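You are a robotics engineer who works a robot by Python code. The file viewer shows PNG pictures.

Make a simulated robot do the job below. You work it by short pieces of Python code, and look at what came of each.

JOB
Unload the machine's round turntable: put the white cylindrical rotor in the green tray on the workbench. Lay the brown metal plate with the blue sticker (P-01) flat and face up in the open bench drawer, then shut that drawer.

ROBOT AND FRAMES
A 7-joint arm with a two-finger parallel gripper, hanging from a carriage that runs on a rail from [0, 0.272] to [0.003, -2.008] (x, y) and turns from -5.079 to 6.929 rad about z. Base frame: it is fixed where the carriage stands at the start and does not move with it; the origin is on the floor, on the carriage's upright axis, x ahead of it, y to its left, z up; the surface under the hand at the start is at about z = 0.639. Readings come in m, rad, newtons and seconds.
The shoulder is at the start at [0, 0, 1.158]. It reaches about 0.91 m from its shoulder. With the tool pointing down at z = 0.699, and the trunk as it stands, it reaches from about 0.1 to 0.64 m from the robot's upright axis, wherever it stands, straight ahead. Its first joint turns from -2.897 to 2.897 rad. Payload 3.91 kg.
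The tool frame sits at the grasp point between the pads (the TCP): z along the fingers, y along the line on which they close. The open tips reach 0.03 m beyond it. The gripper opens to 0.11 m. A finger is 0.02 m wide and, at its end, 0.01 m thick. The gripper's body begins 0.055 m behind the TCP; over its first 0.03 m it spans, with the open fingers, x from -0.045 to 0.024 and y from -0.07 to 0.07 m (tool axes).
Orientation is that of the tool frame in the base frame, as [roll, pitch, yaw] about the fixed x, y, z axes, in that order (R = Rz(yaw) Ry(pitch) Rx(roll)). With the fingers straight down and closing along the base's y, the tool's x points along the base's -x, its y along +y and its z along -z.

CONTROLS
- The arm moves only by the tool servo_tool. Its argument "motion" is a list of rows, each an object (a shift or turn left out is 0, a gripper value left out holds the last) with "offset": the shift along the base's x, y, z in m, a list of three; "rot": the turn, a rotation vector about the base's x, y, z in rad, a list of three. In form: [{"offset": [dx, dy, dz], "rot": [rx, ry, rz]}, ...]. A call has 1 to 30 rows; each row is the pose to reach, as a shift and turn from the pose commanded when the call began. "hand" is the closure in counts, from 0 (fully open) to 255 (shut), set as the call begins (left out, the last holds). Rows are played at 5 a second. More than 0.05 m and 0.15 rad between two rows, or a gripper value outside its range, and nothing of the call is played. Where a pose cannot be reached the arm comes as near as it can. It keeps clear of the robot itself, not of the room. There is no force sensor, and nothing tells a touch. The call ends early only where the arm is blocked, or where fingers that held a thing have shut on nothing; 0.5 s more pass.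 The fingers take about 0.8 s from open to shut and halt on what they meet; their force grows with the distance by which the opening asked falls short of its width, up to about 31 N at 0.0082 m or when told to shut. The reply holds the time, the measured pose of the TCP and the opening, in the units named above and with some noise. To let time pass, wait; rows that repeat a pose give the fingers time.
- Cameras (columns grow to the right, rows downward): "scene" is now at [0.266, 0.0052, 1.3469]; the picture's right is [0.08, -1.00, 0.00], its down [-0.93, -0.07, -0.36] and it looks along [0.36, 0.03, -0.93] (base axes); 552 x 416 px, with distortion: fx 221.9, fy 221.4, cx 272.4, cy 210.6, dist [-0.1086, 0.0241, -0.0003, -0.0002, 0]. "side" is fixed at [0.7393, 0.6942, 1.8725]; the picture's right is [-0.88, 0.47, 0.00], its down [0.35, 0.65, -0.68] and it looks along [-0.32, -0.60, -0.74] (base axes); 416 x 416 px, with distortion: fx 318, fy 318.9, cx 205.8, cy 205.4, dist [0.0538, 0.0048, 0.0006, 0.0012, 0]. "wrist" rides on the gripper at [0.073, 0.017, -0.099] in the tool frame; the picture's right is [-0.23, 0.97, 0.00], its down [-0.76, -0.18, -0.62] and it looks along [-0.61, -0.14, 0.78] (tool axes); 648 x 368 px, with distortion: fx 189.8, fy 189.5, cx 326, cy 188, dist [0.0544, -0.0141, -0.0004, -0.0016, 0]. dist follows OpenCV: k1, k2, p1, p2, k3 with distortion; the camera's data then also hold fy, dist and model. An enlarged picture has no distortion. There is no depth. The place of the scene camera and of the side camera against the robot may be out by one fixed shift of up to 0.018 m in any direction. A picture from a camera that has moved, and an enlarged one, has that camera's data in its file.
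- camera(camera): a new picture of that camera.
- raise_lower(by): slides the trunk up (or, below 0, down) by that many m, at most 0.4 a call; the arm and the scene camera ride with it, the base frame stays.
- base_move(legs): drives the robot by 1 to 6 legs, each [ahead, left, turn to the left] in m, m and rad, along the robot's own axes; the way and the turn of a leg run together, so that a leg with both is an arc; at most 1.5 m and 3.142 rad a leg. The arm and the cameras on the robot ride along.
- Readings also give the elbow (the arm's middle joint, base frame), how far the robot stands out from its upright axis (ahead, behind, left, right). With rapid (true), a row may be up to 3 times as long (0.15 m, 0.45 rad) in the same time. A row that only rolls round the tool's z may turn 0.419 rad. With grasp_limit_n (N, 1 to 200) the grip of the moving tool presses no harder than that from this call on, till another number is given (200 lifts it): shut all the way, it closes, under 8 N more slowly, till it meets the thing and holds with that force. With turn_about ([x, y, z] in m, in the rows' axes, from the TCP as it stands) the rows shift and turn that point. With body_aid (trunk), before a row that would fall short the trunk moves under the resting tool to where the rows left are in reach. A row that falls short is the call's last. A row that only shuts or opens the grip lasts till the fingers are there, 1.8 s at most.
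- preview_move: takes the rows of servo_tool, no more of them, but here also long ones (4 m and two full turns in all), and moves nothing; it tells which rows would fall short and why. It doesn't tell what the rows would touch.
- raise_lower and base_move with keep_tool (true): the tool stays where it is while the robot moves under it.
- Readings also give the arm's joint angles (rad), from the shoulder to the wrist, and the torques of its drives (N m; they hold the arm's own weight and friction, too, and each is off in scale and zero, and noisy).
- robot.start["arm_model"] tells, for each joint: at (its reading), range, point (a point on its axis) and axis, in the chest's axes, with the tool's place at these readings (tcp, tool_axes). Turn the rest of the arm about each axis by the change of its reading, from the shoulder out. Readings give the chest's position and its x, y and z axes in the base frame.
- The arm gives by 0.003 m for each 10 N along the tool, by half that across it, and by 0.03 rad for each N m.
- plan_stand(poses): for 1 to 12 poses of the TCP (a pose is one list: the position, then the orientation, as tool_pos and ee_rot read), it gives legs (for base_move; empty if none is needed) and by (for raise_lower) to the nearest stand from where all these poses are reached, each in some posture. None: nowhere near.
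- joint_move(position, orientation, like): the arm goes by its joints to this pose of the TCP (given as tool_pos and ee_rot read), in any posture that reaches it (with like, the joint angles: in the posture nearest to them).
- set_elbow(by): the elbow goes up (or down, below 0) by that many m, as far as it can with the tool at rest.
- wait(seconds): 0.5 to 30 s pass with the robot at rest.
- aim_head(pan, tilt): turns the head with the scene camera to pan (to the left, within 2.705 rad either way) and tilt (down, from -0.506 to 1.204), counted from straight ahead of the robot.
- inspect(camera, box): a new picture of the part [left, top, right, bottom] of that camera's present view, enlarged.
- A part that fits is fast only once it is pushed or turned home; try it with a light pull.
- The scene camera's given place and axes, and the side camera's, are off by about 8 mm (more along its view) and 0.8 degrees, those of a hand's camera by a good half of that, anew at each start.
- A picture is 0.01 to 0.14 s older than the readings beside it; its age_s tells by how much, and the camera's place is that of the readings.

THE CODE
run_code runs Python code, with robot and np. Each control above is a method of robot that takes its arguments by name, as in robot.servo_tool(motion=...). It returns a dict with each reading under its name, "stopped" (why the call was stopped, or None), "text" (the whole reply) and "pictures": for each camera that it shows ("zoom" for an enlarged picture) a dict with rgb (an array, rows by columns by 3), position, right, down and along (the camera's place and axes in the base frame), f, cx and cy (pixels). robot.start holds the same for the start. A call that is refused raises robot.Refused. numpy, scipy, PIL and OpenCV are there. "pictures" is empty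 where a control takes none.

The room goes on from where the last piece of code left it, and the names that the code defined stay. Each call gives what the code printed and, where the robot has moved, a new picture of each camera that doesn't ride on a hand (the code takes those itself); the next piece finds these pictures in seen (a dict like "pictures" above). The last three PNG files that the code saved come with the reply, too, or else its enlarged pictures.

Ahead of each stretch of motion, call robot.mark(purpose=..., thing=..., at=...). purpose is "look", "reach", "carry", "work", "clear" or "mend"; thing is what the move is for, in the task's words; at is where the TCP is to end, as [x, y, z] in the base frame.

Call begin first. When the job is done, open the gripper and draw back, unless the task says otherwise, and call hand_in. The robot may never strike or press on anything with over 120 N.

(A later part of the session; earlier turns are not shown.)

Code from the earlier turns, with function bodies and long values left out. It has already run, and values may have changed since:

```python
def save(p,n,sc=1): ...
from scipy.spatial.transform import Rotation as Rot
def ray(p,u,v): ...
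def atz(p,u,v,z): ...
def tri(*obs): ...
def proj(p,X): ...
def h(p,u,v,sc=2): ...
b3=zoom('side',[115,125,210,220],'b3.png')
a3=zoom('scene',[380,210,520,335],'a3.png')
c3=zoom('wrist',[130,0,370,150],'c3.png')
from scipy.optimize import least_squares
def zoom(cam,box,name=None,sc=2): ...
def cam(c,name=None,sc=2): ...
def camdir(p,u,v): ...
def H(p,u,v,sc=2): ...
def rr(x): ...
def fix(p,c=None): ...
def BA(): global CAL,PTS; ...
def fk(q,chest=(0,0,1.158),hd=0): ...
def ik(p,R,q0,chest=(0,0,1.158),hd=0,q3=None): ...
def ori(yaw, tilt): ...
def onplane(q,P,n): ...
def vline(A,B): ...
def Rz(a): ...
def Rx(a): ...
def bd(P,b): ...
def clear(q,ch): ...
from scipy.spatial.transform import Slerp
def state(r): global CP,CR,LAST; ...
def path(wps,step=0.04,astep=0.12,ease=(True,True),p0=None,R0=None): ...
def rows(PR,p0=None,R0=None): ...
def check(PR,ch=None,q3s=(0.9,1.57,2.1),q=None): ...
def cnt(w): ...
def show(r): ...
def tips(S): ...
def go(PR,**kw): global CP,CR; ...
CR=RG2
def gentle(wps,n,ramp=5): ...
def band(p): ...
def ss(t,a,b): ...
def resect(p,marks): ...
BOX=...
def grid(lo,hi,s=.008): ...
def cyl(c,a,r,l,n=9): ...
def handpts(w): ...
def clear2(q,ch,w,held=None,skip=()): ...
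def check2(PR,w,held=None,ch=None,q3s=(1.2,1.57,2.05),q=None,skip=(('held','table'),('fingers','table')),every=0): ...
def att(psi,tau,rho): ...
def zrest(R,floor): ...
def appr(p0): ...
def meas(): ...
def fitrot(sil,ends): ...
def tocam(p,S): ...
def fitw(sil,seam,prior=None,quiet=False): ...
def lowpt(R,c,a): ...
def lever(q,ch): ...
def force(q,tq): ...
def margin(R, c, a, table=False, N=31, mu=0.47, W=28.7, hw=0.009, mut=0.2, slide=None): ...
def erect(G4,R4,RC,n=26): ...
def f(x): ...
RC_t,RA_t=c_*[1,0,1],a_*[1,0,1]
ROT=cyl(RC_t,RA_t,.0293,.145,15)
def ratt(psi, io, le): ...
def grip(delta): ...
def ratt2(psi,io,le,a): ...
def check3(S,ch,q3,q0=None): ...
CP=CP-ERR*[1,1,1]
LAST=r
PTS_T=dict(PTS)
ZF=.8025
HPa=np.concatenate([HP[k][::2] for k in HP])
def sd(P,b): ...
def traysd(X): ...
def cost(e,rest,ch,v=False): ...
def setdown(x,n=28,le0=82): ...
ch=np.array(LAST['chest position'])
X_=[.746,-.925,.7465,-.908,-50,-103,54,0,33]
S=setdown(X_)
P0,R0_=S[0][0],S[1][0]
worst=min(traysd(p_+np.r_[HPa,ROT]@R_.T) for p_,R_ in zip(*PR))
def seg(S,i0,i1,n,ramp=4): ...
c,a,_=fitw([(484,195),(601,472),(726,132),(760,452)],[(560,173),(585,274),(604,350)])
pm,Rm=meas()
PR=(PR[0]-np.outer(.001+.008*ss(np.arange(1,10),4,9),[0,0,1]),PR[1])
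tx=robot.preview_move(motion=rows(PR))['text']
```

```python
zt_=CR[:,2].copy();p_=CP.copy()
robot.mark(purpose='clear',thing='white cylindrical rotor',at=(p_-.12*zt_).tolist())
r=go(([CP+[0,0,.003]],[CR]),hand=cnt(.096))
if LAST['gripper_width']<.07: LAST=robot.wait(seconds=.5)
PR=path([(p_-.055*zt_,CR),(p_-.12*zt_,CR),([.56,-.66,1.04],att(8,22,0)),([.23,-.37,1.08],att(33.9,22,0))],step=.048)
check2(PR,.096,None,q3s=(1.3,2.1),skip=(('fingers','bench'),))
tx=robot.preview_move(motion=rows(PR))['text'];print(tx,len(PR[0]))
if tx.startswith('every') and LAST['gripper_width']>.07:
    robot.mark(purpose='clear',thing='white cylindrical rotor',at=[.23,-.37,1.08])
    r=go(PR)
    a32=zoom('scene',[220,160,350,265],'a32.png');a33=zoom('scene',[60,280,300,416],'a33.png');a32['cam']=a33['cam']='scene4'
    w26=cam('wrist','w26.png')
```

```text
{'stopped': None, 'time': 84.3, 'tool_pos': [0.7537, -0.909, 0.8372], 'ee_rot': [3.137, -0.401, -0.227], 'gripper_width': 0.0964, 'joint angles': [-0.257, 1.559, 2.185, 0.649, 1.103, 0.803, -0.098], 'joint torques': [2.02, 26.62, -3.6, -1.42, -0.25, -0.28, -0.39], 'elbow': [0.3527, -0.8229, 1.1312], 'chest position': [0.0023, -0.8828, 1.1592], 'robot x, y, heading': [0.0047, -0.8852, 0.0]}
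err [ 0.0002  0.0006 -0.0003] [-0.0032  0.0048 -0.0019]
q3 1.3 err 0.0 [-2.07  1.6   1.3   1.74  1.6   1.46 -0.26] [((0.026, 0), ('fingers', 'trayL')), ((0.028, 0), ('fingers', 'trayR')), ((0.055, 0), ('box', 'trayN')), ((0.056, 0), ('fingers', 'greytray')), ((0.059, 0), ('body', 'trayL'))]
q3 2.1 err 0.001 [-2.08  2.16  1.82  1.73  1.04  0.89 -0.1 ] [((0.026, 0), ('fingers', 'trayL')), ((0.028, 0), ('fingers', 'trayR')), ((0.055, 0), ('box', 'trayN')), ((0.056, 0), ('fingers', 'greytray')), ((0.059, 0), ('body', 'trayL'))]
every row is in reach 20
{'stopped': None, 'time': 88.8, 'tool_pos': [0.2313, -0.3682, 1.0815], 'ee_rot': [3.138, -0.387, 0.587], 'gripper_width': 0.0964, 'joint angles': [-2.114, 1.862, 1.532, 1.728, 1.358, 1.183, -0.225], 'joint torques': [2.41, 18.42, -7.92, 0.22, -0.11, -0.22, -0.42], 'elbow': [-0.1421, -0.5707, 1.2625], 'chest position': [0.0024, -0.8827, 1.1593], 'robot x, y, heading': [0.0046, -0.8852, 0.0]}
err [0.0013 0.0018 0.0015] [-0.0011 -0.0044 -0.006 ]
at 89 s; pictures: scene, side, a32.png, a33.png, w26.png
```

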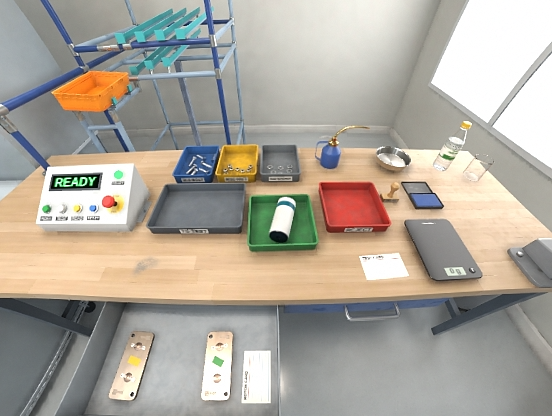

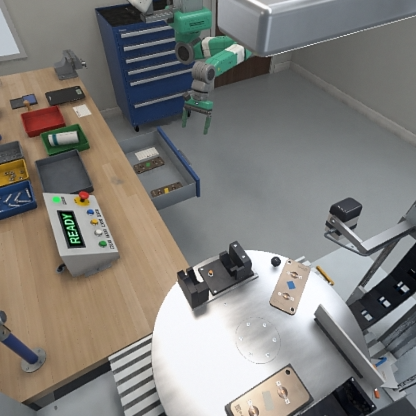

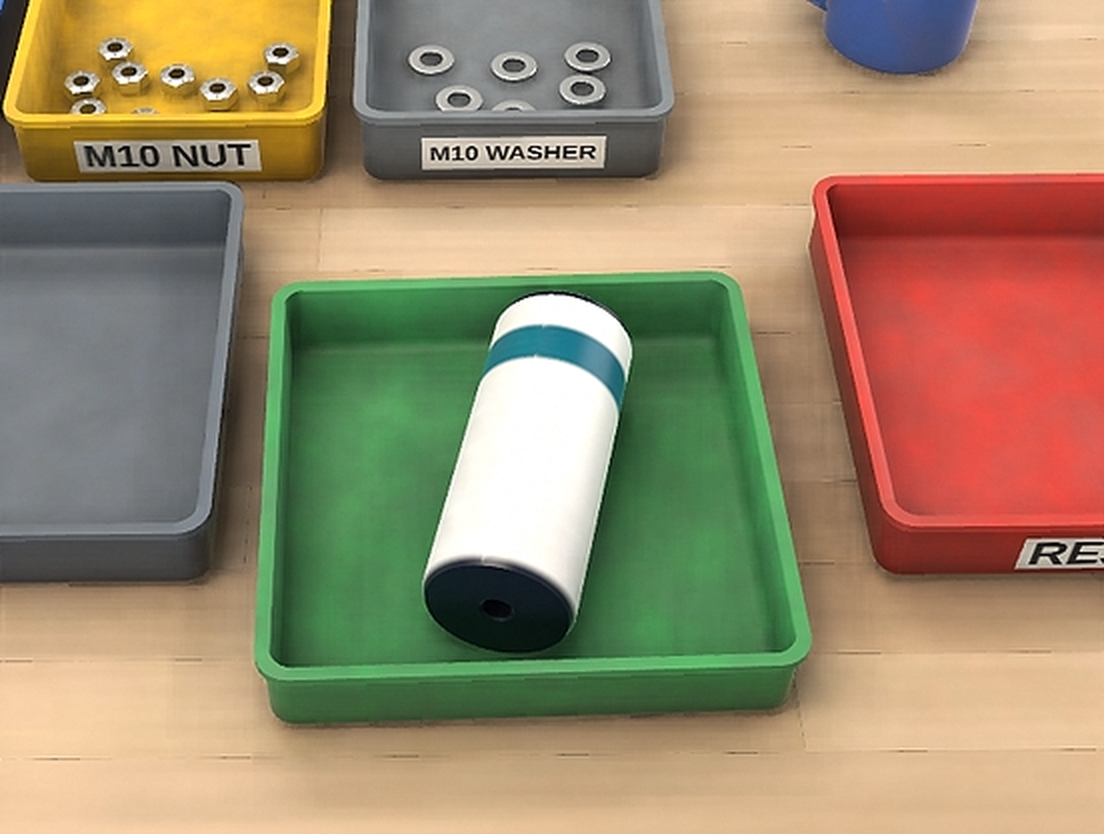

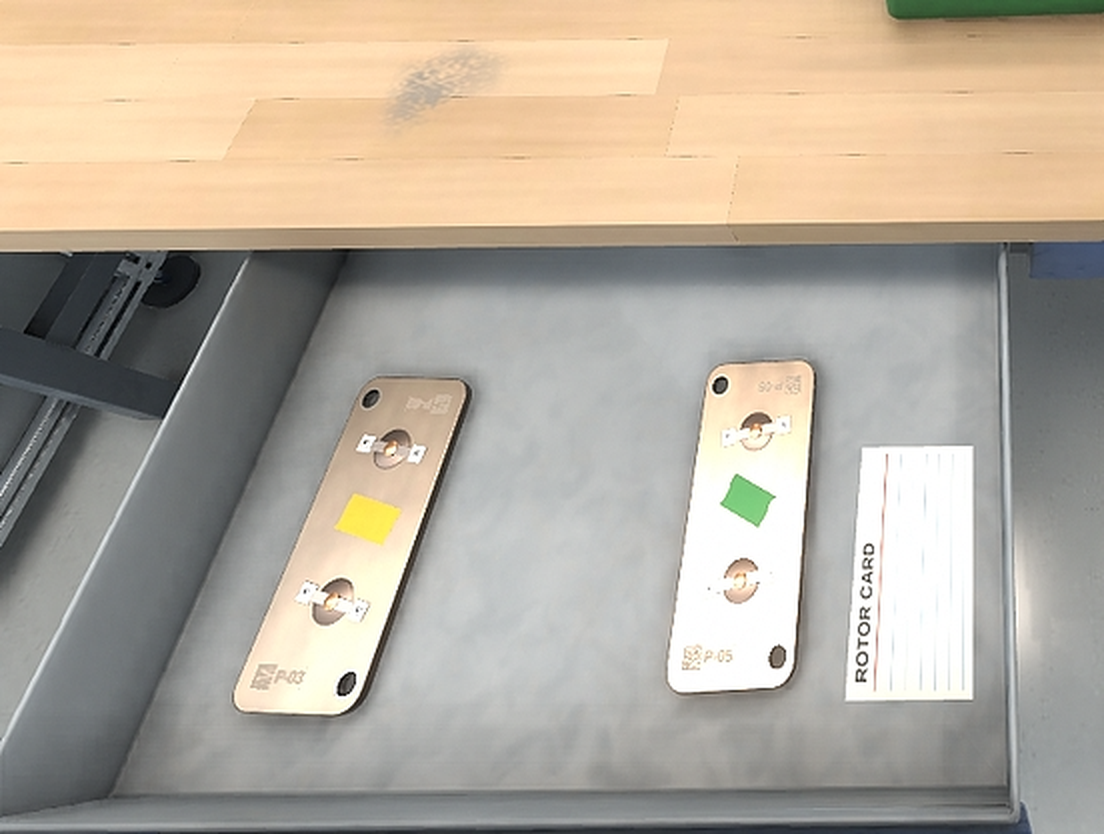

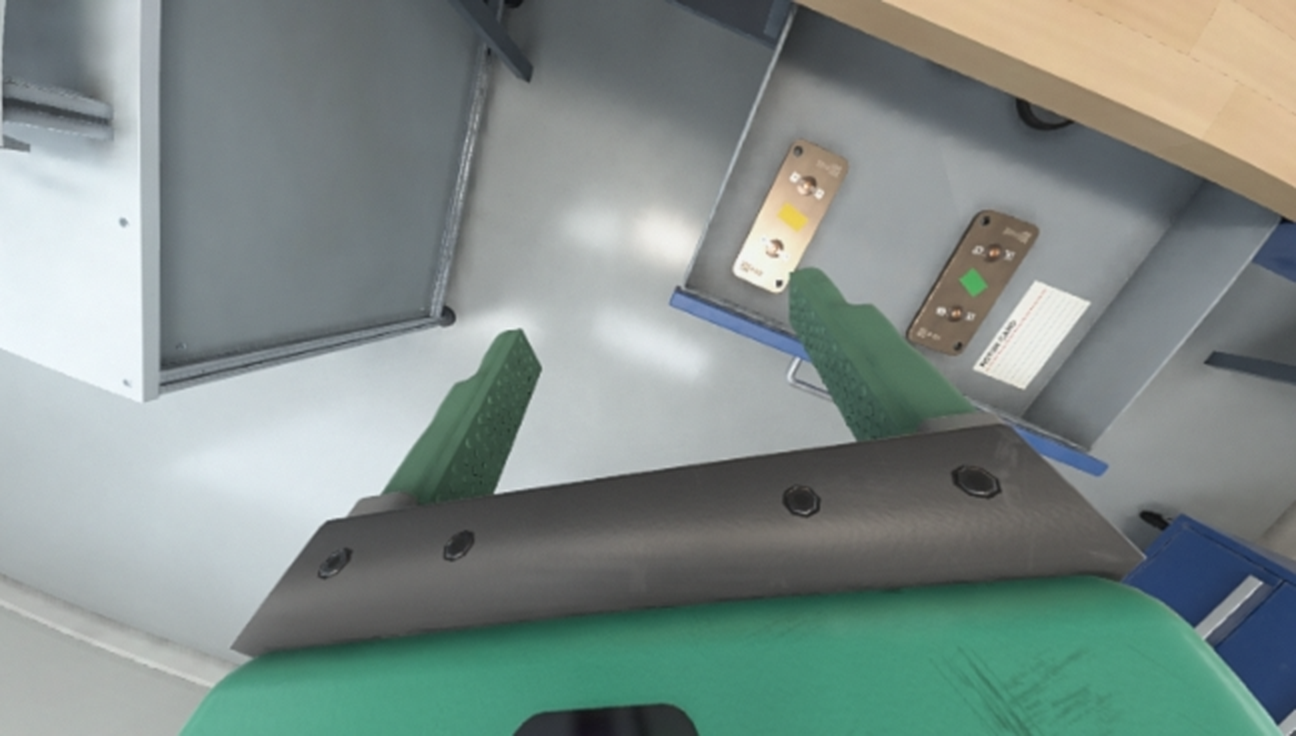

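```python
PLN='brown metal plate with the blue sticker (P-01)'
pc=(PTS['holeA']+PTS['holeB'])/2;u=PTS['cuA']-PTS['cuB'];u[2]=0;u/=np.linalg.norm(u);v=np.array([-u[1],u[0],0]);YAW=np.degrees(np.arctan2(u[1],u[0]));print(pc,YAW)
RP=att(YAW,21,0);GP=pc*[1,1,0]+.003*u+[0,0,.9832]-.03*RP[:,2]
robot.mark(purpose='reach',thing=PLN,at=GP.tolist())
ERR=np.array(LAST['tool_pos'])-CP
r=robot.base_move(legs=[[0,0.63,0]]);state(r);show(r)
HOV=GP-.030*u+[0,0,.042]
PR=path([(GP-.075*u-.02*v+[0,0,.056],RP),(HOV,RP)],step=.03)
check2(PR,.096,None,q3s=(1.2,1.6,2.0))
tx=robot.preview_move(motion=rows(PR))['text'];print(tx)
qq=np.array(LAST['joint angles']);worst=9;ch=LAST['chest position']
for p_,R_ in zip(*PR):
    qq,_=ik(p_,R_,qq,ch,q3=1.7);worst=min(worst,clear2(qq,ch,.096)[0][0])
print(worst)
if tx.startswith('every') and worst>.003 and not r['stopped']:
    r=go(PR);w27=cam('wrist','w27.png');b34=zoom('side',[250,190,380,320],'b34.png');b35=zoom('side',[258,245,330,317],'b35.png')
```

```text
[0.30293194 0.40201998 0.98841879] 33.73118634388779
{'stopped': None, 'time': 92.4, 'tool_pos': [0.2357, 0.2568, 1.0803], 'ee_rot': [3.139, -0.385, 0.573], 'gripper_width': 0.0964, 'joint angles': [-2.112, 1.862, 1.532, 1.728, 1.358, 1.185, -0.225], 'joint torques': [1.93, 18.37, -8.19, 0.36, -0.1, -0.36, -0.42], 'elbow': [-0.1385, 0.0597, 1.2655], 'chest position': [-0.0002, -0.2545, 1.1603], 'robot x, y, heading': [-0.0013, -0.2537, -0.016]}
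q3 1.2 err 0.0 [-1.73  1.51  1.2   1.1   1.77  1.5   0.09] [((0.006, 6), ('fingers', 'knob')), ((0.025, 6), ('wrist', 'sensor')), ((0.028, 6), ('fore', 'sensor')), ((0.03, 6), ('fingers', 'plate')), ((0.039, 6), ('flange', 'sensor'))]
q3 1.6 err 0.0 [-1.77  1.74  1.6   1.1   1.37  1.26  0.09] [((0.006, 6), ('fingers', 'knob')), ((0.025, 6), ('wrist', 'sensor')), ((0.028, 6), ('fore', 'sensor')), ((0.03, 6), ('fingers', 'plate')), ((0.039, 6), ('flange', 'sensor'))]
q3 2.0 err 0.0005 [-1.72  1.97  2.    1.1   0.95  1.04  0.19] [((0.006, 6), ('fingers', 'knob')), ((0.025, 6), ('wrist', 'sensor')), ((0.028, 6), ('fore', 'sensor')), ((0.03, 6), ('fingers', 'plate')), ((0.039, 6), ('flange', 'sensor'))]
every row is in reach
0.006
{'stopped': None, 'time': 94.2, 'tool_pos': [0.2718, 0.3807, 1.0526], 'ee_rot': [-3.139, -0.367, 0.588], 'gripper_width': 0.0964, 'joint angles': [-1.792, 1.752, 1.616, 1.101, 1.358, 1.248, 0.093], 'joint torques': [1.89, 23.56, -7.02, 0.91, -0.24, -0.33, -0.41], 'elbow': [-0.0362, 0.0955, 1.2217], 'chest position': [-0.0001, -0.2546, 1.1598], 'robot x, y, heading': [-0.0013, -0.2533, -0.016]}
err [ 0.0003 -0.0004 -0.0006] [0.0023 0.0009 0.0002]
at 94 s; pictures: scene, side, w27.png, b34.png, b35.png
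```

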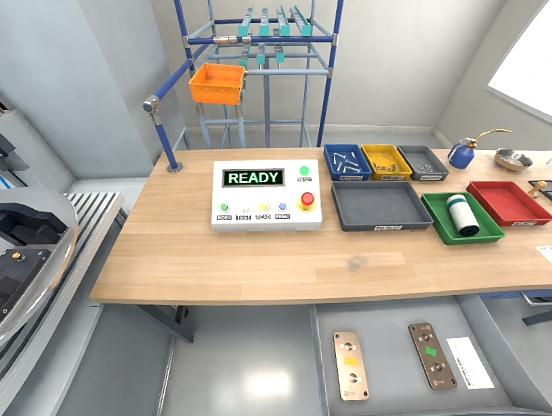

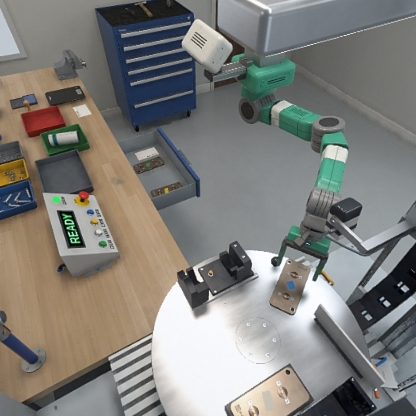

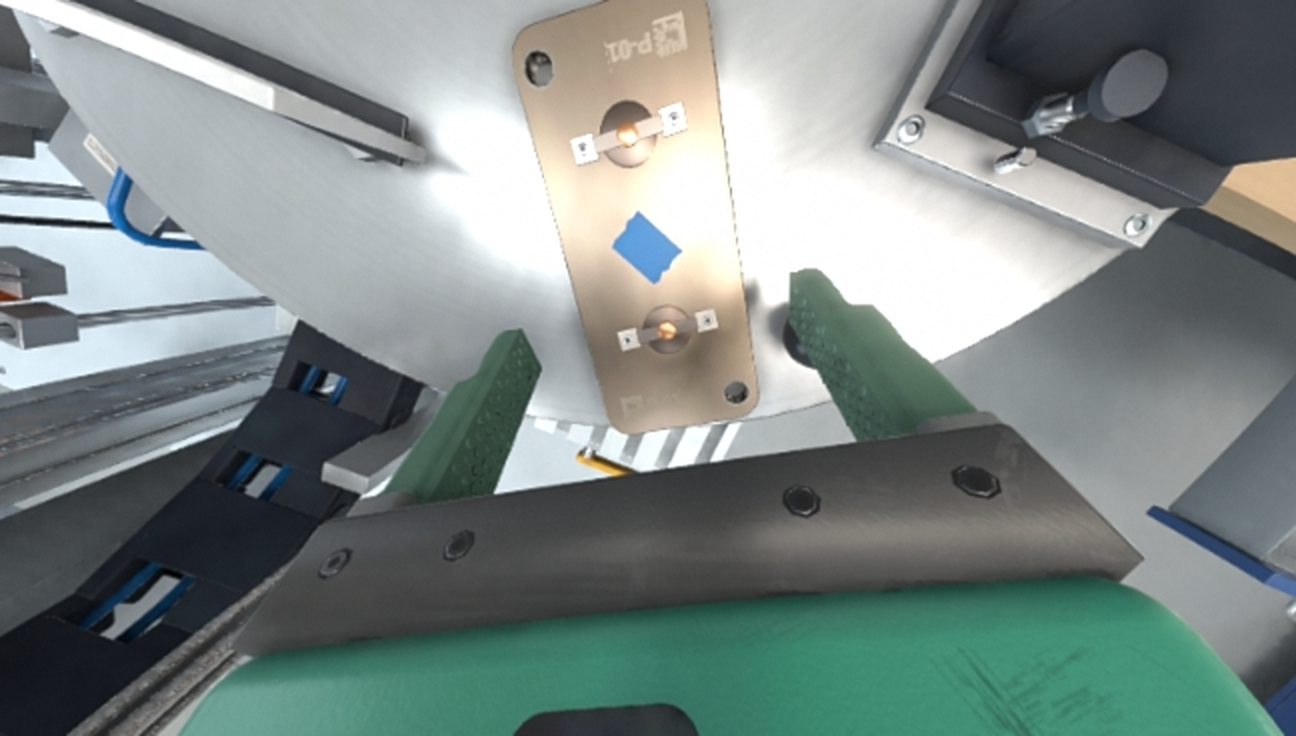

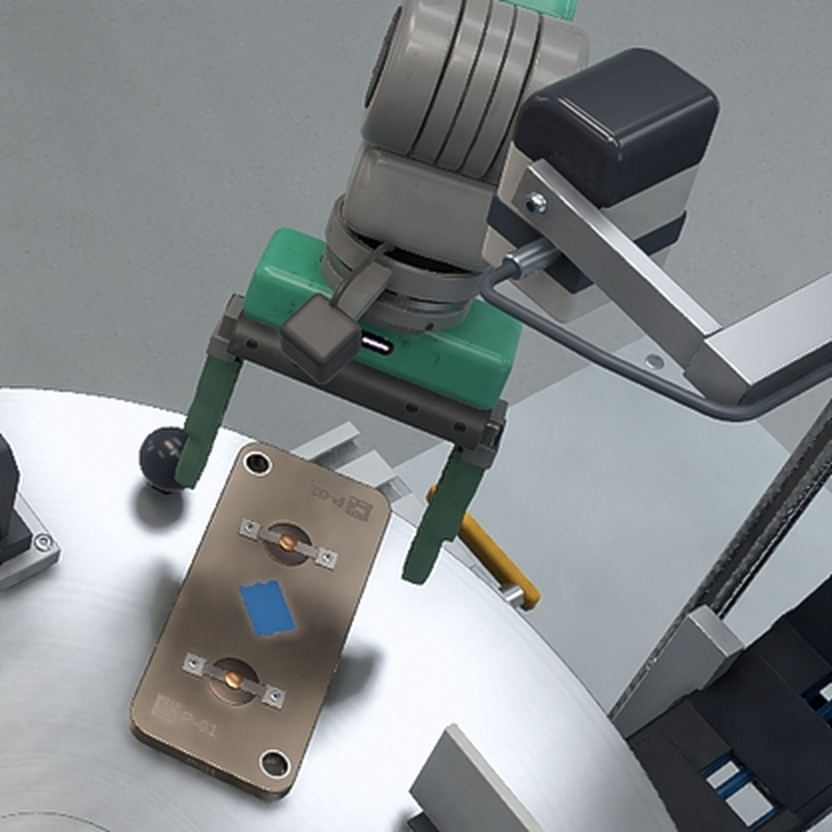

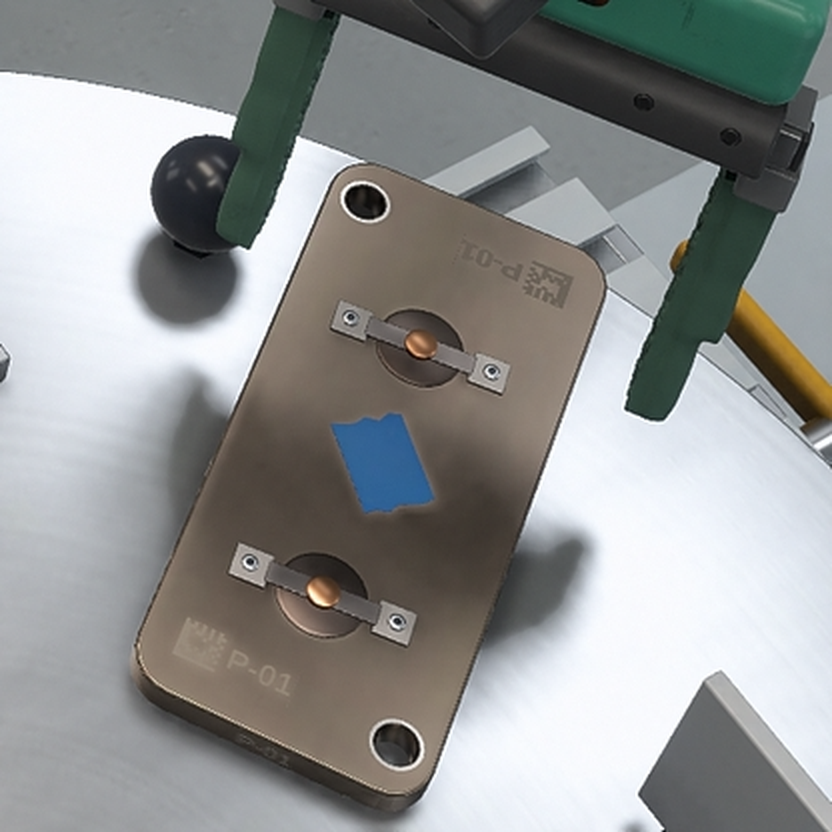

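```python
ob={'holeA':((539,68),(396,744)),'holeB':((736,392),(365,202)),'s1':((583,150),(397,622)),'s2':((673,118),(250,562)),'s3':((628,340),(492,372)),'s4':((707,321),(351,318))}
D=[]
for k,(a_,b_) in ob.items():
    X=tri(H(w27,*a_),H(b35,*b_));Y=atz(*H(w27,*a_),PTS[k][2]);D.append(Y-PTS[k]);print(k,(X[0]-PTS[k]).round(4),X[1],(Y-PTS[k]).round(4))
def platefit(p,ob):
    K=list(ob);L=np.array([PTS[k]-pc for k in K]);o0=np.mean([ray(*h(p,*ob[k]))[0]+.15*ray(*h(p,*ob[k]))[1] for k in K],0)
    def f(x):
        X=x[:3]+Rot.from_rotvec(x[3:]).apply(L);r=[]
        for k,P_ in zip(K,X):
            o,d=ray(*h(p,*ob[k]));vv=P_-o;r+=list(vv/np.linalg.norm(vv)-d)
        return r
    pm,Rm=meas();s=least_squares(f,np.r_[o0,Rot.from_matrix(Rm@RP.T).as_rotvec()]);Rr=Rot.from_rotvec(s.x[3:])
    print('plate top centre',s.x[:3].round(4),'u',Rr.apply(u).round(3),'normal',Rr.apply([0,0,1]).round(3),'res',np.abs(s.fun).max().round(4));return s.x[:3],Rr.as_matrix()
pf,_=platefit(fix(w27),{k:o_[0] for k,o_ in ob.items()})
D=np.mean(D,0);print(D)
if np.linalg.norm(D)<.005 and abs(pf[2]-pc[2])<.003:
    GP=GP+D*[.7,.7,0]
    PR=path([(GP-.015*u+[0,0,.03],RP),(GP,RP)],step=.015)
    tx=robot.preview_move(motion=rows(PR))['text'];print(tx)
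    if tx.startswith('every'):
        r=go(PR,hand=cnt(.091));print(force(LAST['joint angles'],LAST['joint torques']))
        if not r['stopped']:
            r=go(([CP],[CR]),hand=255);print(force(LAST['joint angles'],LAST['joint torques']))
        w28=cam('wrist','w28.png');b36=zoom('side',[258,245,330,317],'b36.png')
```

```text
holeA [-0.0004 -0.0011 -0.001 ] [0.0001, 0.0001] [-0.0007 -0.0014  0.    ]
holeB [-0.0011 -0.0006 -0.0026] [0.0002, 0.0002] [-0.0005  0.0003  0.    ]
s1 [-0.0009 -0.     -0.0013] [0.0002, 0.0002] [-0.0012 -0.0003  0.    ]
s2 [-0.0003 -0.0003 -0.0009] [0.0003, 0.0003] [-0.0008 -0.0002  0.    ]
s3 [-0.001   0.0004 -0.0015] [0.0002, 0.0002] [-0.0007  0.0004  0.    ]
s4 [-0.0014 -0.0005 -0.0028] [0.0002, 0.0002] [-0.0011 -0.      0.    ]
plate top centre [0.3022 0.402  0.9873] u [ 0.834  0.552 -0.   ] normal [-0.014  0.022  1.   ] res 0.0024
[-0.00081294 -0.00022758  0.        ]
every row is in reach
{'stopped': None, 'time': 95.9, 'tool_pos': [0.2974, 0.3976, 1.0118], 'ee_rot': [-3.139, -0.367, 0.588], 'gripper_width': 0.0904, 'joint angles': [-1.688, 1.684, 1.649, 0.956, 1.384, 1.21, 0.141], 'joint torques': [1.94, 24.93, -6.59, 1.1, -0.32, -0.29, -0.42], 'elbow': [0.0028, 0.1005, 1.1975], 'chest position': [-0.0001, -0.2546, 1.1598], 'robot x, y, heading': [-0.0013, -0.2533, -0.016]}
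err [0.0015 0.     0.0006] [0.0023 0.0009 0.0002]
(array([-0.4, -0.5,  0.8]), array([ 0.02,  0.04,  0.06,  0.01, -0.01, -0.01, -0.06]))
{'stopped': None, 'time': 97.2, 'tool_pos': [0.2975, 0.3977, 1.012], 'ee_rot': [-3.141, -0.37, 0.587], 'gripper_width': 0.0769, 'joint angles': [-1.688, 1.686, 1.649, 0.956, 1.384, 1.21, 0.14], 'joint torques': [2.25, 24.26, -6.51, 1.08, -0.32, -0.27, -0.39], 'elbow': [0.0028, 0.1005, 1.1975], 'chest position': [0.0, -0.2545, 1.1598], 'robot x, y, heading': [-0.0013, -0.2533, -0.016]}
err [0.0016 0.0001 0.0008] [ 0.0024 -0.0026 -0.0015]
(array([ 0.2, -0. , -0.2]), array([ 0.03, -0.05, -0.09, -0.1 , -0.  ,  0.09, -0.03]))
at 97 s; pictures: scene, side, w28.png, b36.png
```

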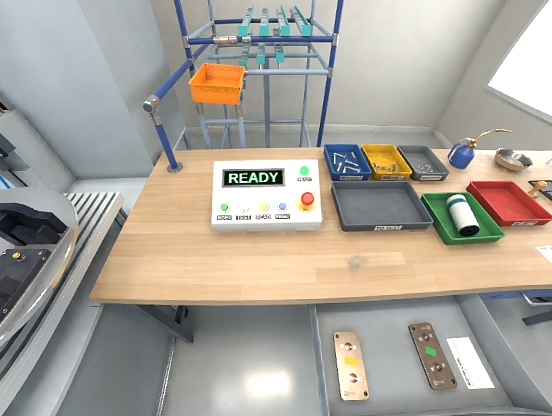

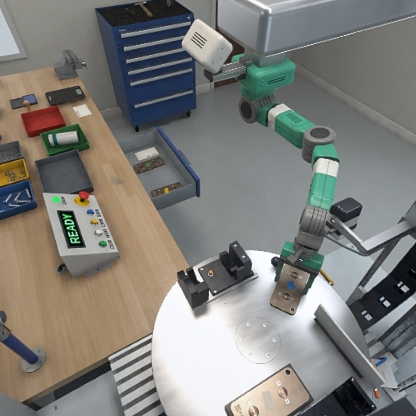

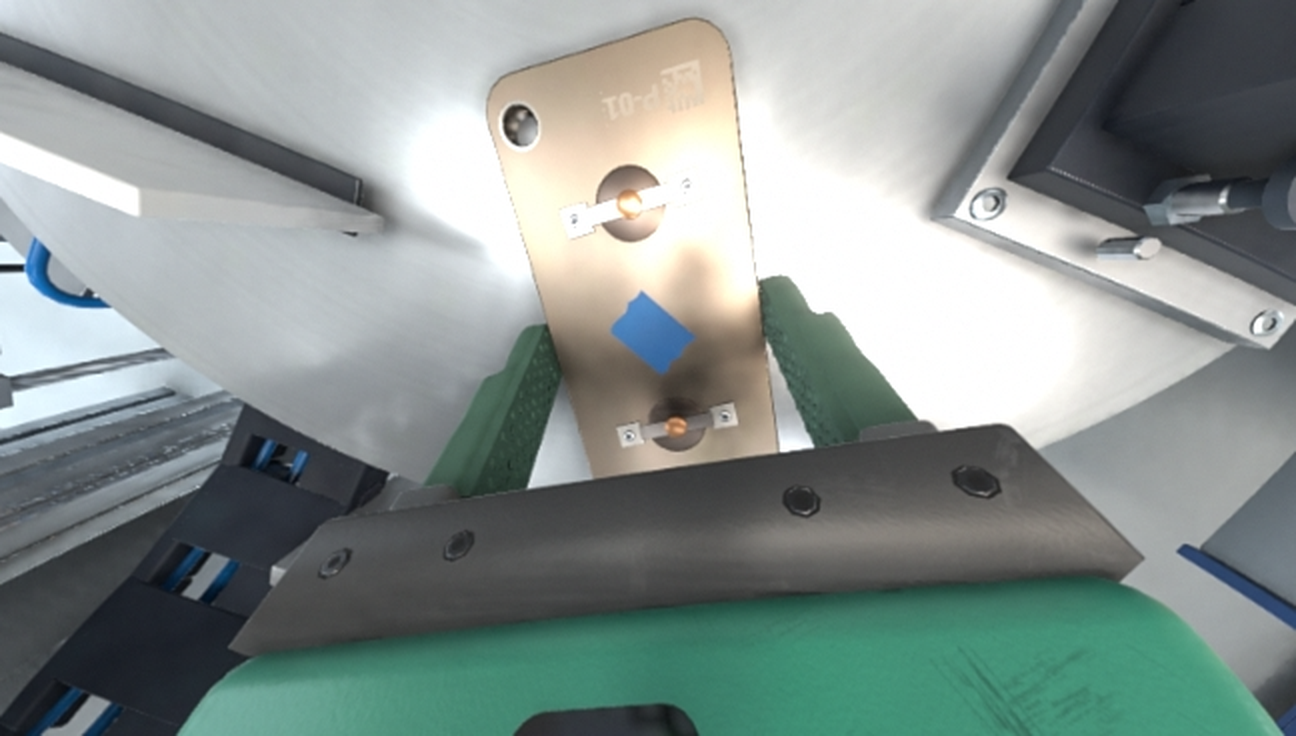

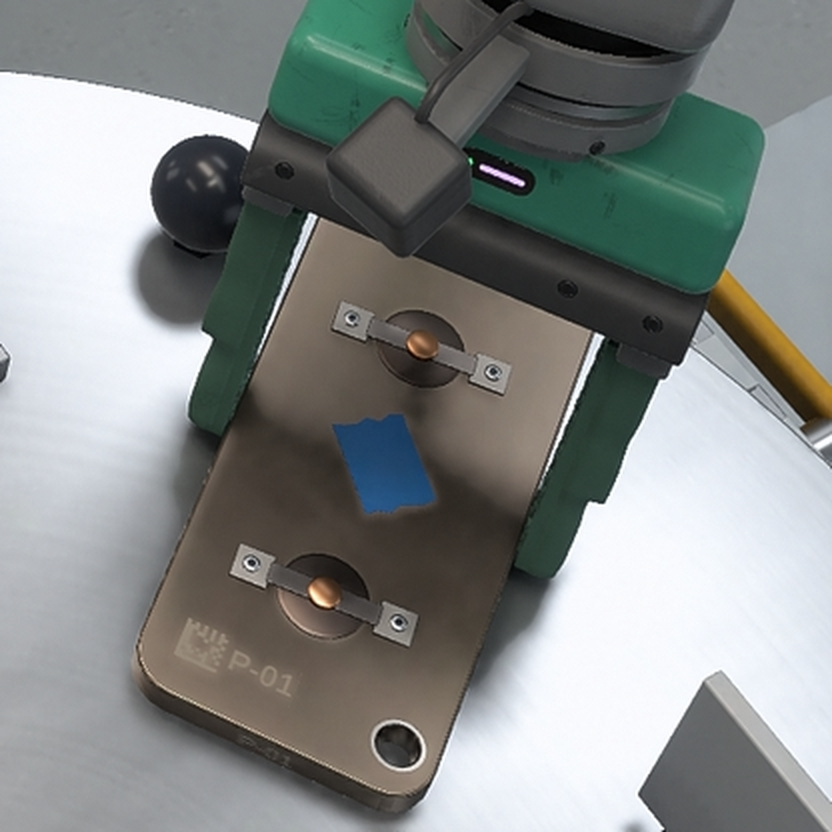

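```python
ob28={'holeA':(520,125),'s1':(575,220),'s2':(686,185),'s3':(629,434),'s4':(725,415),'cuA':(630,203),'cuB':(676,426)}
platefit(fix(w28),ob28);GPm,GRm=meas();PC_t=GRm.T@(pc+D*[1,1,0]-GPm)
robot.mark(purpose='carry',thing=PLN,at=[.36,-.597,.672])
PR=gentle([(GP+[0,0,.008],RP),(GP-.010*u+[0,0,.026],RP)],6,3)
r=go(PR);print(force(LAST['joint angles'],LAST['joint torques']));w29=cam('wrist','w29.png')
```

```text
plate top centre [0.3031 0.4025 0.9882] u [ 0.833  0.553 -0.016] normal [0.008 0.018 1.   ] res 0.003
{'stopped': None, 'time': 98.7, 'tool_pos': [0.2875, 0.3905, 1.0371], 'ee_rot': [-3.137, -0.366, 0.586], 'gripper_width': 0.0769, 'joint angles': [-1.726, 1.726, 1.63, 1.009, 1.368, 1.239, 0.12], 'joint torques': [2.63, 25.72, -8.17, 0.56, -0.47, -0.42, -0.34], 'elbow': [-0.0102, 0.0973, 1.213], 'chest position': [-0.0003, -0.2548, 1.1598], 'robot x, y, heading': [-0.0013, -0.2533, -0.016]}
err [-0.0001 -0.0015 -0.0001] [ 0.0033  0.0028 -0.0011]
(array([0.8, 0.2, 3. ]), array([ 0.11, -0.14, -0.22, -0.34, -0.09,  0.29,  0.02]))
at 99 s; pictures: scene, side, w29.png
```

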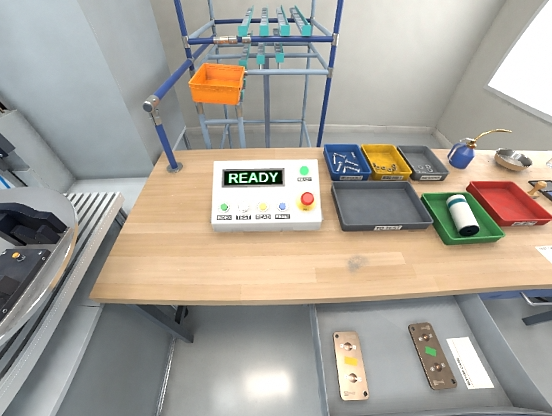

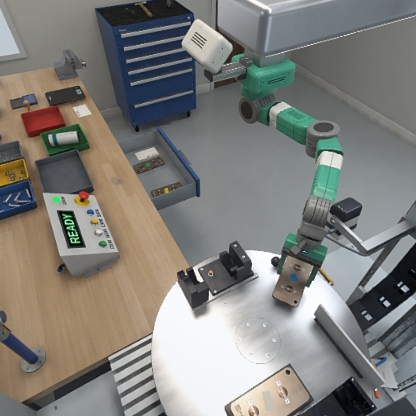

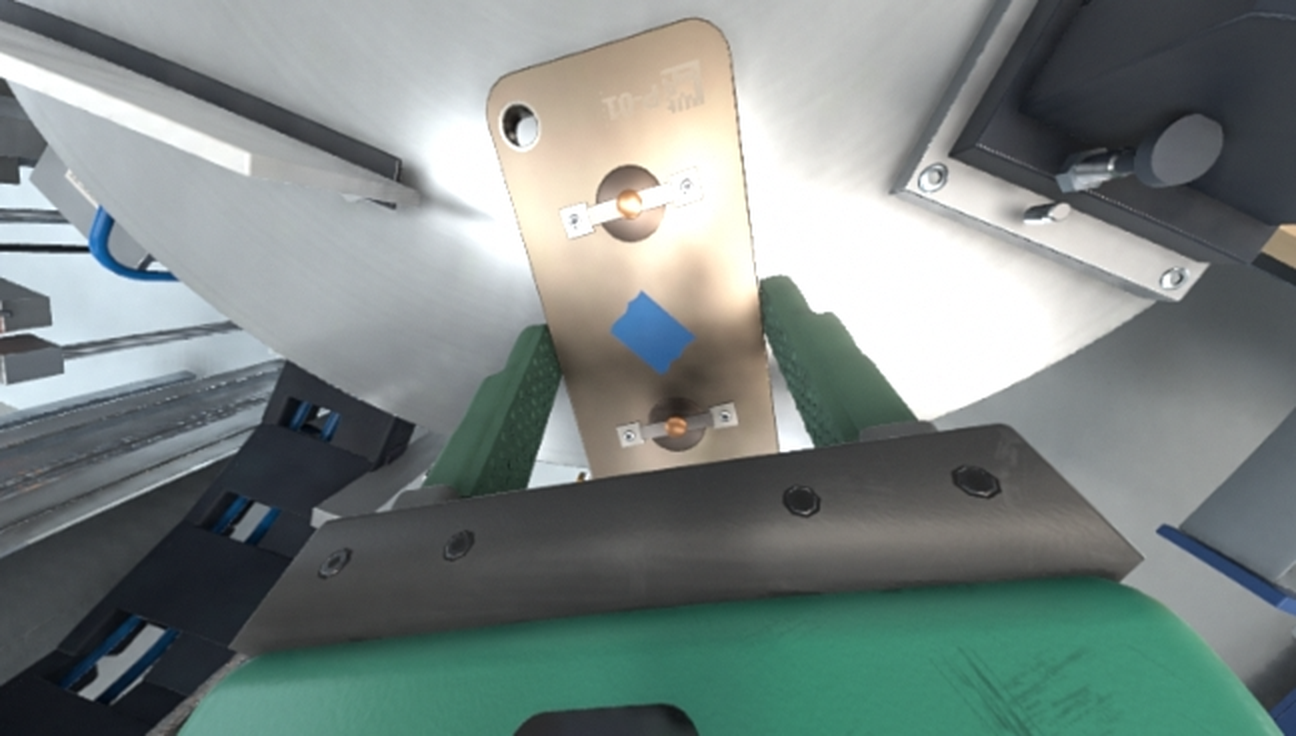

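```python
for k in ['y_hole_in','y_hole_out','g_hole_in','g_hole_out','card1','card3']: print(k,PTS[k].round(4),PTS_T[k].round(4))
A33=resect(a33,{'y_hole_in':(370,399),'y_hole_out':(346,684),'g_hole_in':(720,385),'g_hole_out':(777,657),'card1':(973,447),'card2':(973,699),'card3':(846,700),'card4':(863,448),'wood1':(669,39),'wood2':(657,95)})
print('neighbour front top',atz(*H(A33,1032,277),.755),'bench edge',atz(*H(A33,600,222),.799),atz(*H(A33,1050,220),.799),'inner front floor',atz(*H(A33,550,792),.638))
print('front corners',tri(H(b3,386,11),H(c3,77,277)),tri(H(b3,741,471),H(a3,343,735)),'handle',tri(H(b3,559,216),H(c3,404,78)))
BOX.update({'dfront':([.215,-.895,.625],[.243,-.365,.758]),'dL':([.24,-.377,.63],[.6,-.369,.737]),'dR':([.24,-.895,.63],[.6,-.885,.737]),'handle':([.172,-.712,.686],[.216,-.55,.702]),'p3':([.276,-.51,.639],[.453,-.43,.652]),'p5':([.285,-.761,.639],[.462,-.678,.652])})
PLT=(grid([-.087,-.038,-.01],[.087,.038,.002],.012)@Rz(YAW).T)@GRm+PC_t
RDr=att(0,21,0);DP=np.array([.365,-.595,.639+.0097])-RDr@PC_t;print(DP)
PR=path([(GP-.03*u+[0,0,.044],RP),(GP-.085*u-.012*v+[0,0,.062],RP),([.25,.2,1.09],att(26,21,0)),([.38,.02,1.07],att(14,21,0)),([.44,-.25,1.0],att(5,21,0)),([.375,-.53,.89],RDr),(DP+[0,0,.13],RDr),(DP+[0,0,.025],RDr)],step=.049)
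print(len(PR[0]));qd=check2(PR,.077,PLT,q3s=(1.6,2.2),skip=(('held','plate'),('held','table')))
print(robot.preview_move(motion=rows((PR[0][1::2],PR[1][1::2])))['text'])
for yw,tl in((0,55),(-20,55),(-30,55)):
    Rp=att(yw,tl,0)
    W=[(DP,RDr),(DP+[-.01,0,.13],RDr),([.2,-.62,.82],att(yw*.7,45,0)),([.15,-.63,.745],Rp),([.49,-.63,.745],Rp)]
    print(yw,tl,robot.preview_move(motion=rows((np.r_[PR[0][1::2],[w_[0] for w_ in W]],np.r_[PR[1][1::2],[w_[1] for w_ in W]])))['text'])
    for w_ in W[3:]: print('   ',[x.round(2) for x in ik(np.array(w_[0]),w_[1],qd,LAST['chest position'],q3=2.25)])
```

```text
y_hole_in [ 0.4362 -0.4445  0.646 ] [ 0.4359 -0.4441  0.6476]
y_hole_out [ 0.2876 -0.4949  0.646 ] [ 0.2876 -0.4943  0.6476]
g_hole_in [ 0.442  -0.6892  0.646 ] [ 0.4417 -0.6883  0.6476]
g_hole_out [ 0.2974 -0.7505  0.646 ] [ 0.2974 -0.7495  0.6476]
card1 [ 0.4051 -0.8678  0.6372] [ 0.4049 -0.8657  0.6399]
card3 [ 0.2787 -0.7913  0.6372] [ 0.2789 -0.7894  0.6399]
resect [ 0.      0.0031 -0.0005  0.0031  0.0017  0.0085] 10.5
neighbour front top [ 0.48215525 -0.90773777  0.755     ] bench edge [ 0.50380639 -0.63583047  0.799     ] [ 0.50315981 -0.91833099  0.799     ] inner front floor [ 0.24107167 -0.62700322  0.638     ]
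front corners (array([ 0.2181, -0.8961,  0.7526]), [0.0004, 0.0004]) (array([ 0.2163, -0.3684,  0.751 ]), [0.0002, 0.0002]) handle (array([ 0.1782, -0.7064,  0.6904]), [0.0011, 0.0011])
[ 0.3589695  -0.59583472  0.67230281]
28
q3 1.6 err 0.0 [-0.17  0.73  1.6   1.69  2.78  1.61 -1.48] [((0.009, 0), ('held', 'knob')), ((0.011, 0), ('fingers', 'knob')), ((0.021, 0), ('wrist', 'sensor')), ((0.024, 0), ('fore', 'sensor')), ((0.027, 0), ('fingers', 'plate'))]
q3 2.2 err 0.0018 [ 0.1   1.44  2.2   1.69  2.2   1.13 -2.1 ] [((0.009, 0), ('held', 'knob')), ((0.011, 0), ('fingers', 'knob')), ((0.021, 0), ('wrist', 'sensor')), ((0.024, 0), ('fore', 'sensor')), ((0.027, 0), ('fingers', 'plate'))]
every row is in reach
0 55 every row is in reach
    [array([ 0.72,  1.35,  2.25,  1.86,  2.35,  1.93, -2.82]), np.float64(0.0)]
    [array([ 0.23,  1.42,  2.25,  1.43,  2.64,  1.31, -2.24]), np.float64(0.0)]
-20 55 every row is in reach
    [array([ 0.5 ,  1.22,  2.25,  2.02,  2.84,  1.94, -2.44]), np.float64(0.0)]
    [array([ 0.13,  1.49,  2.34,  1.57,  2.86,  1.07, -2.19]), np.float64(0.0)]
-30 55 would fall short: row 19 (row 19: joint 3, 5 at its end (1 is at the shoulder); short by 0.17 m and 0.017 rad; another posture of the arm reaches the last pose; with body_aid the robot looks for a place from which the rows are in reach)
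    [array([ 0.54,  1.34,  2.37,  2.09,  2.86,  1.81, -2.48]), np.float64(0.0)]
    [array([ 0.26,  1.65,  2.57,  1.59,  2.86,  0.88, -2.37]), np.float64(0.02)]
at 99 s; pictures: scene, side
```

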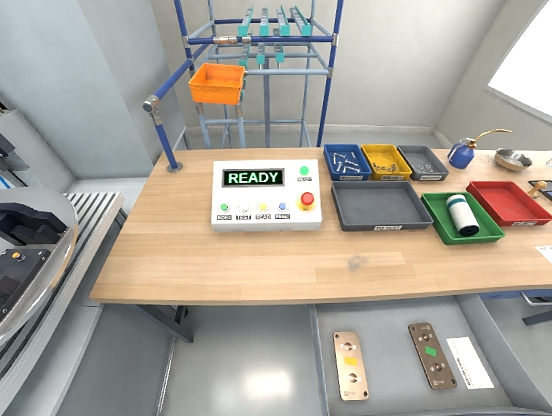

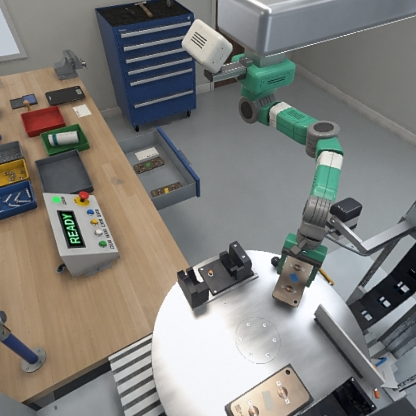

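```python
robot.mark(purpose='carry',thing=PLN,at=DP.tolist())
print(PR[0][:5].round(3))
r=go(PR);print(force(LAST['joint angles'],LAST['joint torques']));w30=cam('wrist','w30.png');b37=zoom('side',[115,125,210,220],'b37.png')
```

```text
[[0.276 0.385 1.051]
 [0.249 0.365 1.065]
 [0.232 0.325 1.077]
 [0.237 0.277 1.084]
 [0.244 0.229 1.089]]
{'stopped': None, 'time': 104.9, 'tool_pos': [0.3583, -0.5989, 0.6983], 'ee_rot': [-3.142, -0.363, 0.005], 'gripper_width': 0.0769, 'joint angles': [0.033, 1.339, 2.1, 1.674, 2.262, 1.223, -2.021], 'joint torques': [2.23, 19.94, -7.98, 2.99, 0.32, 0.35, -0.39], 'elbow': [0.3393, -0.3042, 1.06], 'chest position': [-0.0003, -0.2545, 1.1597], 'robot x, y, heading': [-0.0013, -0.2533, -0.016]}
err [-0.0007 -0.0031  0.001 ] [-0.0004  0.0035  0.0049]
(array([ 1.3, -1.5,  2.4]), array([ 0.06, -0.11, -0.17, -0.18, -0.23,  0.26, -0.03]))
at 105 s; pictures: scene, side, w30.png, b37.png
```

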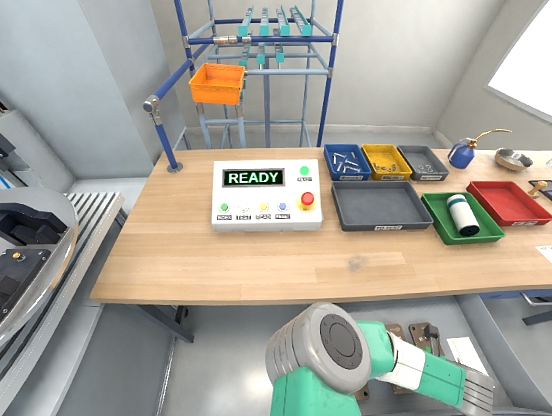

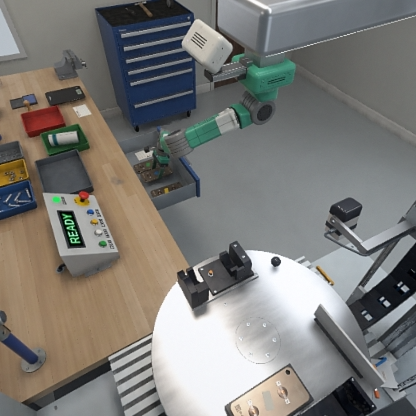

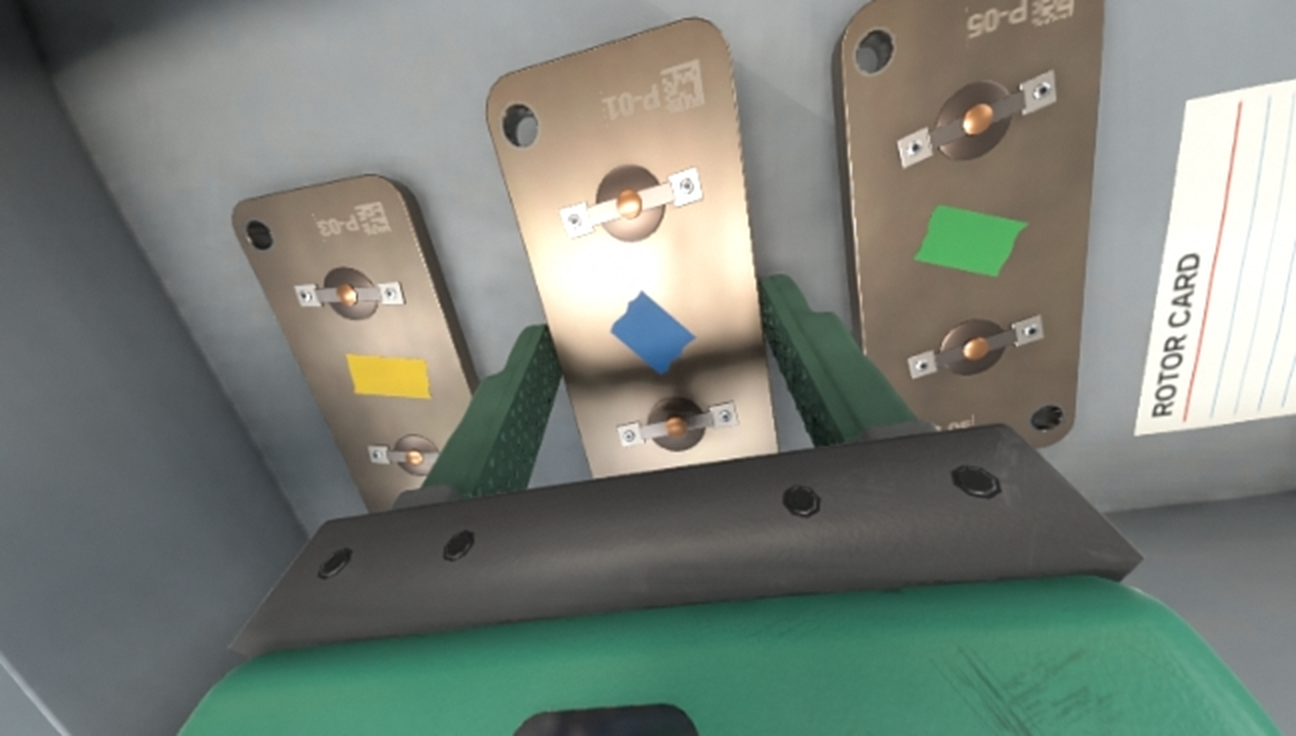

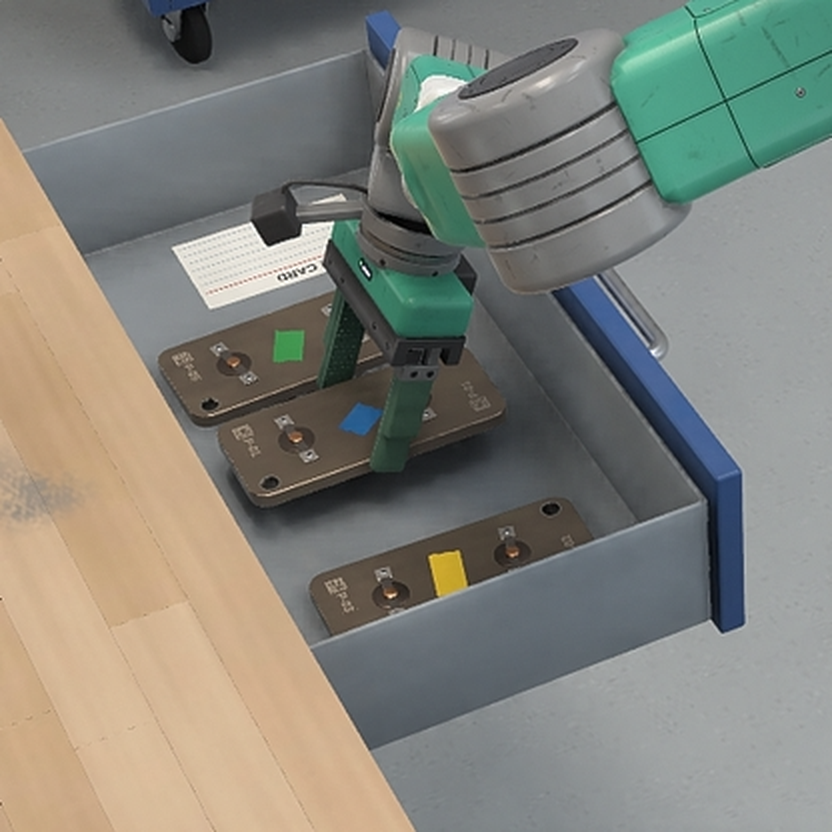

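```python
p1,_=platefit(fix(w30),ob28)
p5,_=platefit(fix(w30),{'holeA':(874,52),'holeB':(1047,418),'s1':(915,148),'s2':(1041,91),'s3':(923,365),'s4':(1031,331),'cuA':(978,118),'cuB':(976,348)})
p3,_=platefit(fix(w30),{'holeA':(258,235),'s1':(306,295),'s2':(390,293),'s3':(379,455),'cuA':(347,294),'cuB':(414,458)})
print('gap',p1[2]-(p5[2]+p3[2])/2,tri(H(w30,874,52),H(b37,209,404)))
gap=float(np.clip(p1[2]-(p5[2]+p3[2])/2,.023,.029))
PR=gentle([(CP+[0,.002,-gap-.001],RDr)],5,2.5)
r=go(PR);print(force(LAST['joint angles'],LAST['joint torques']));w31=cam('wrist','w31.png')
```

```text
plate top centre [ 0.3677 -0.5987  0.6739] u [ 1.     0.001 -0.021] normal [0.021 0.011 1.   ] res 0.003
plate top centre [ 0.3685 -0.717   0.6493] u [0.998 0.062 0.031] normal [-0.03  -0.019  0.999] res 0.0089
plate top centre [ 0.3606 -0.4636  0.6462] u [ 0.992 -0.104  0.065] normal [-0.063  0.027  0.998] res 0.0132
gap 0.02614135248252536 (array([ 0.4417, -0.6877,  0.6476]), [0.0009, 0.0009])
{'stopped': None, 'time': 106.0, 'tool_pos': [0.3593, -0.5942, 0.6708], 'ee_rot': [-3.142, -0.364, 0.005], 'gripper_width': 0.0769, 'joint angles': [0.038, 1.295, 2.128, 1.627, 2.3, 1.19, -2.023], 'joint torques': [2.43, 18.9, -7.69, 3.1, 0.24, 0.18, -0.33], 'elbow': [0.336, -0.3028, 1.0465], 'chest position': [-0.0002, -0.2543, 1.1597], 'robot x, y, heading': [-0.0013, -0.2533, -0.016]}
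err [ 0.0003 -0.0004  0.0006] [-0.0004  0.0025  0.0049]
(array([ 1.3, -2.4,  0.4]), array([-0.09, -0.27, -0.38, -0.21, -0.26,  0.32,  0.03]))
at 106 s; pictures: scene, side, w31.png
```

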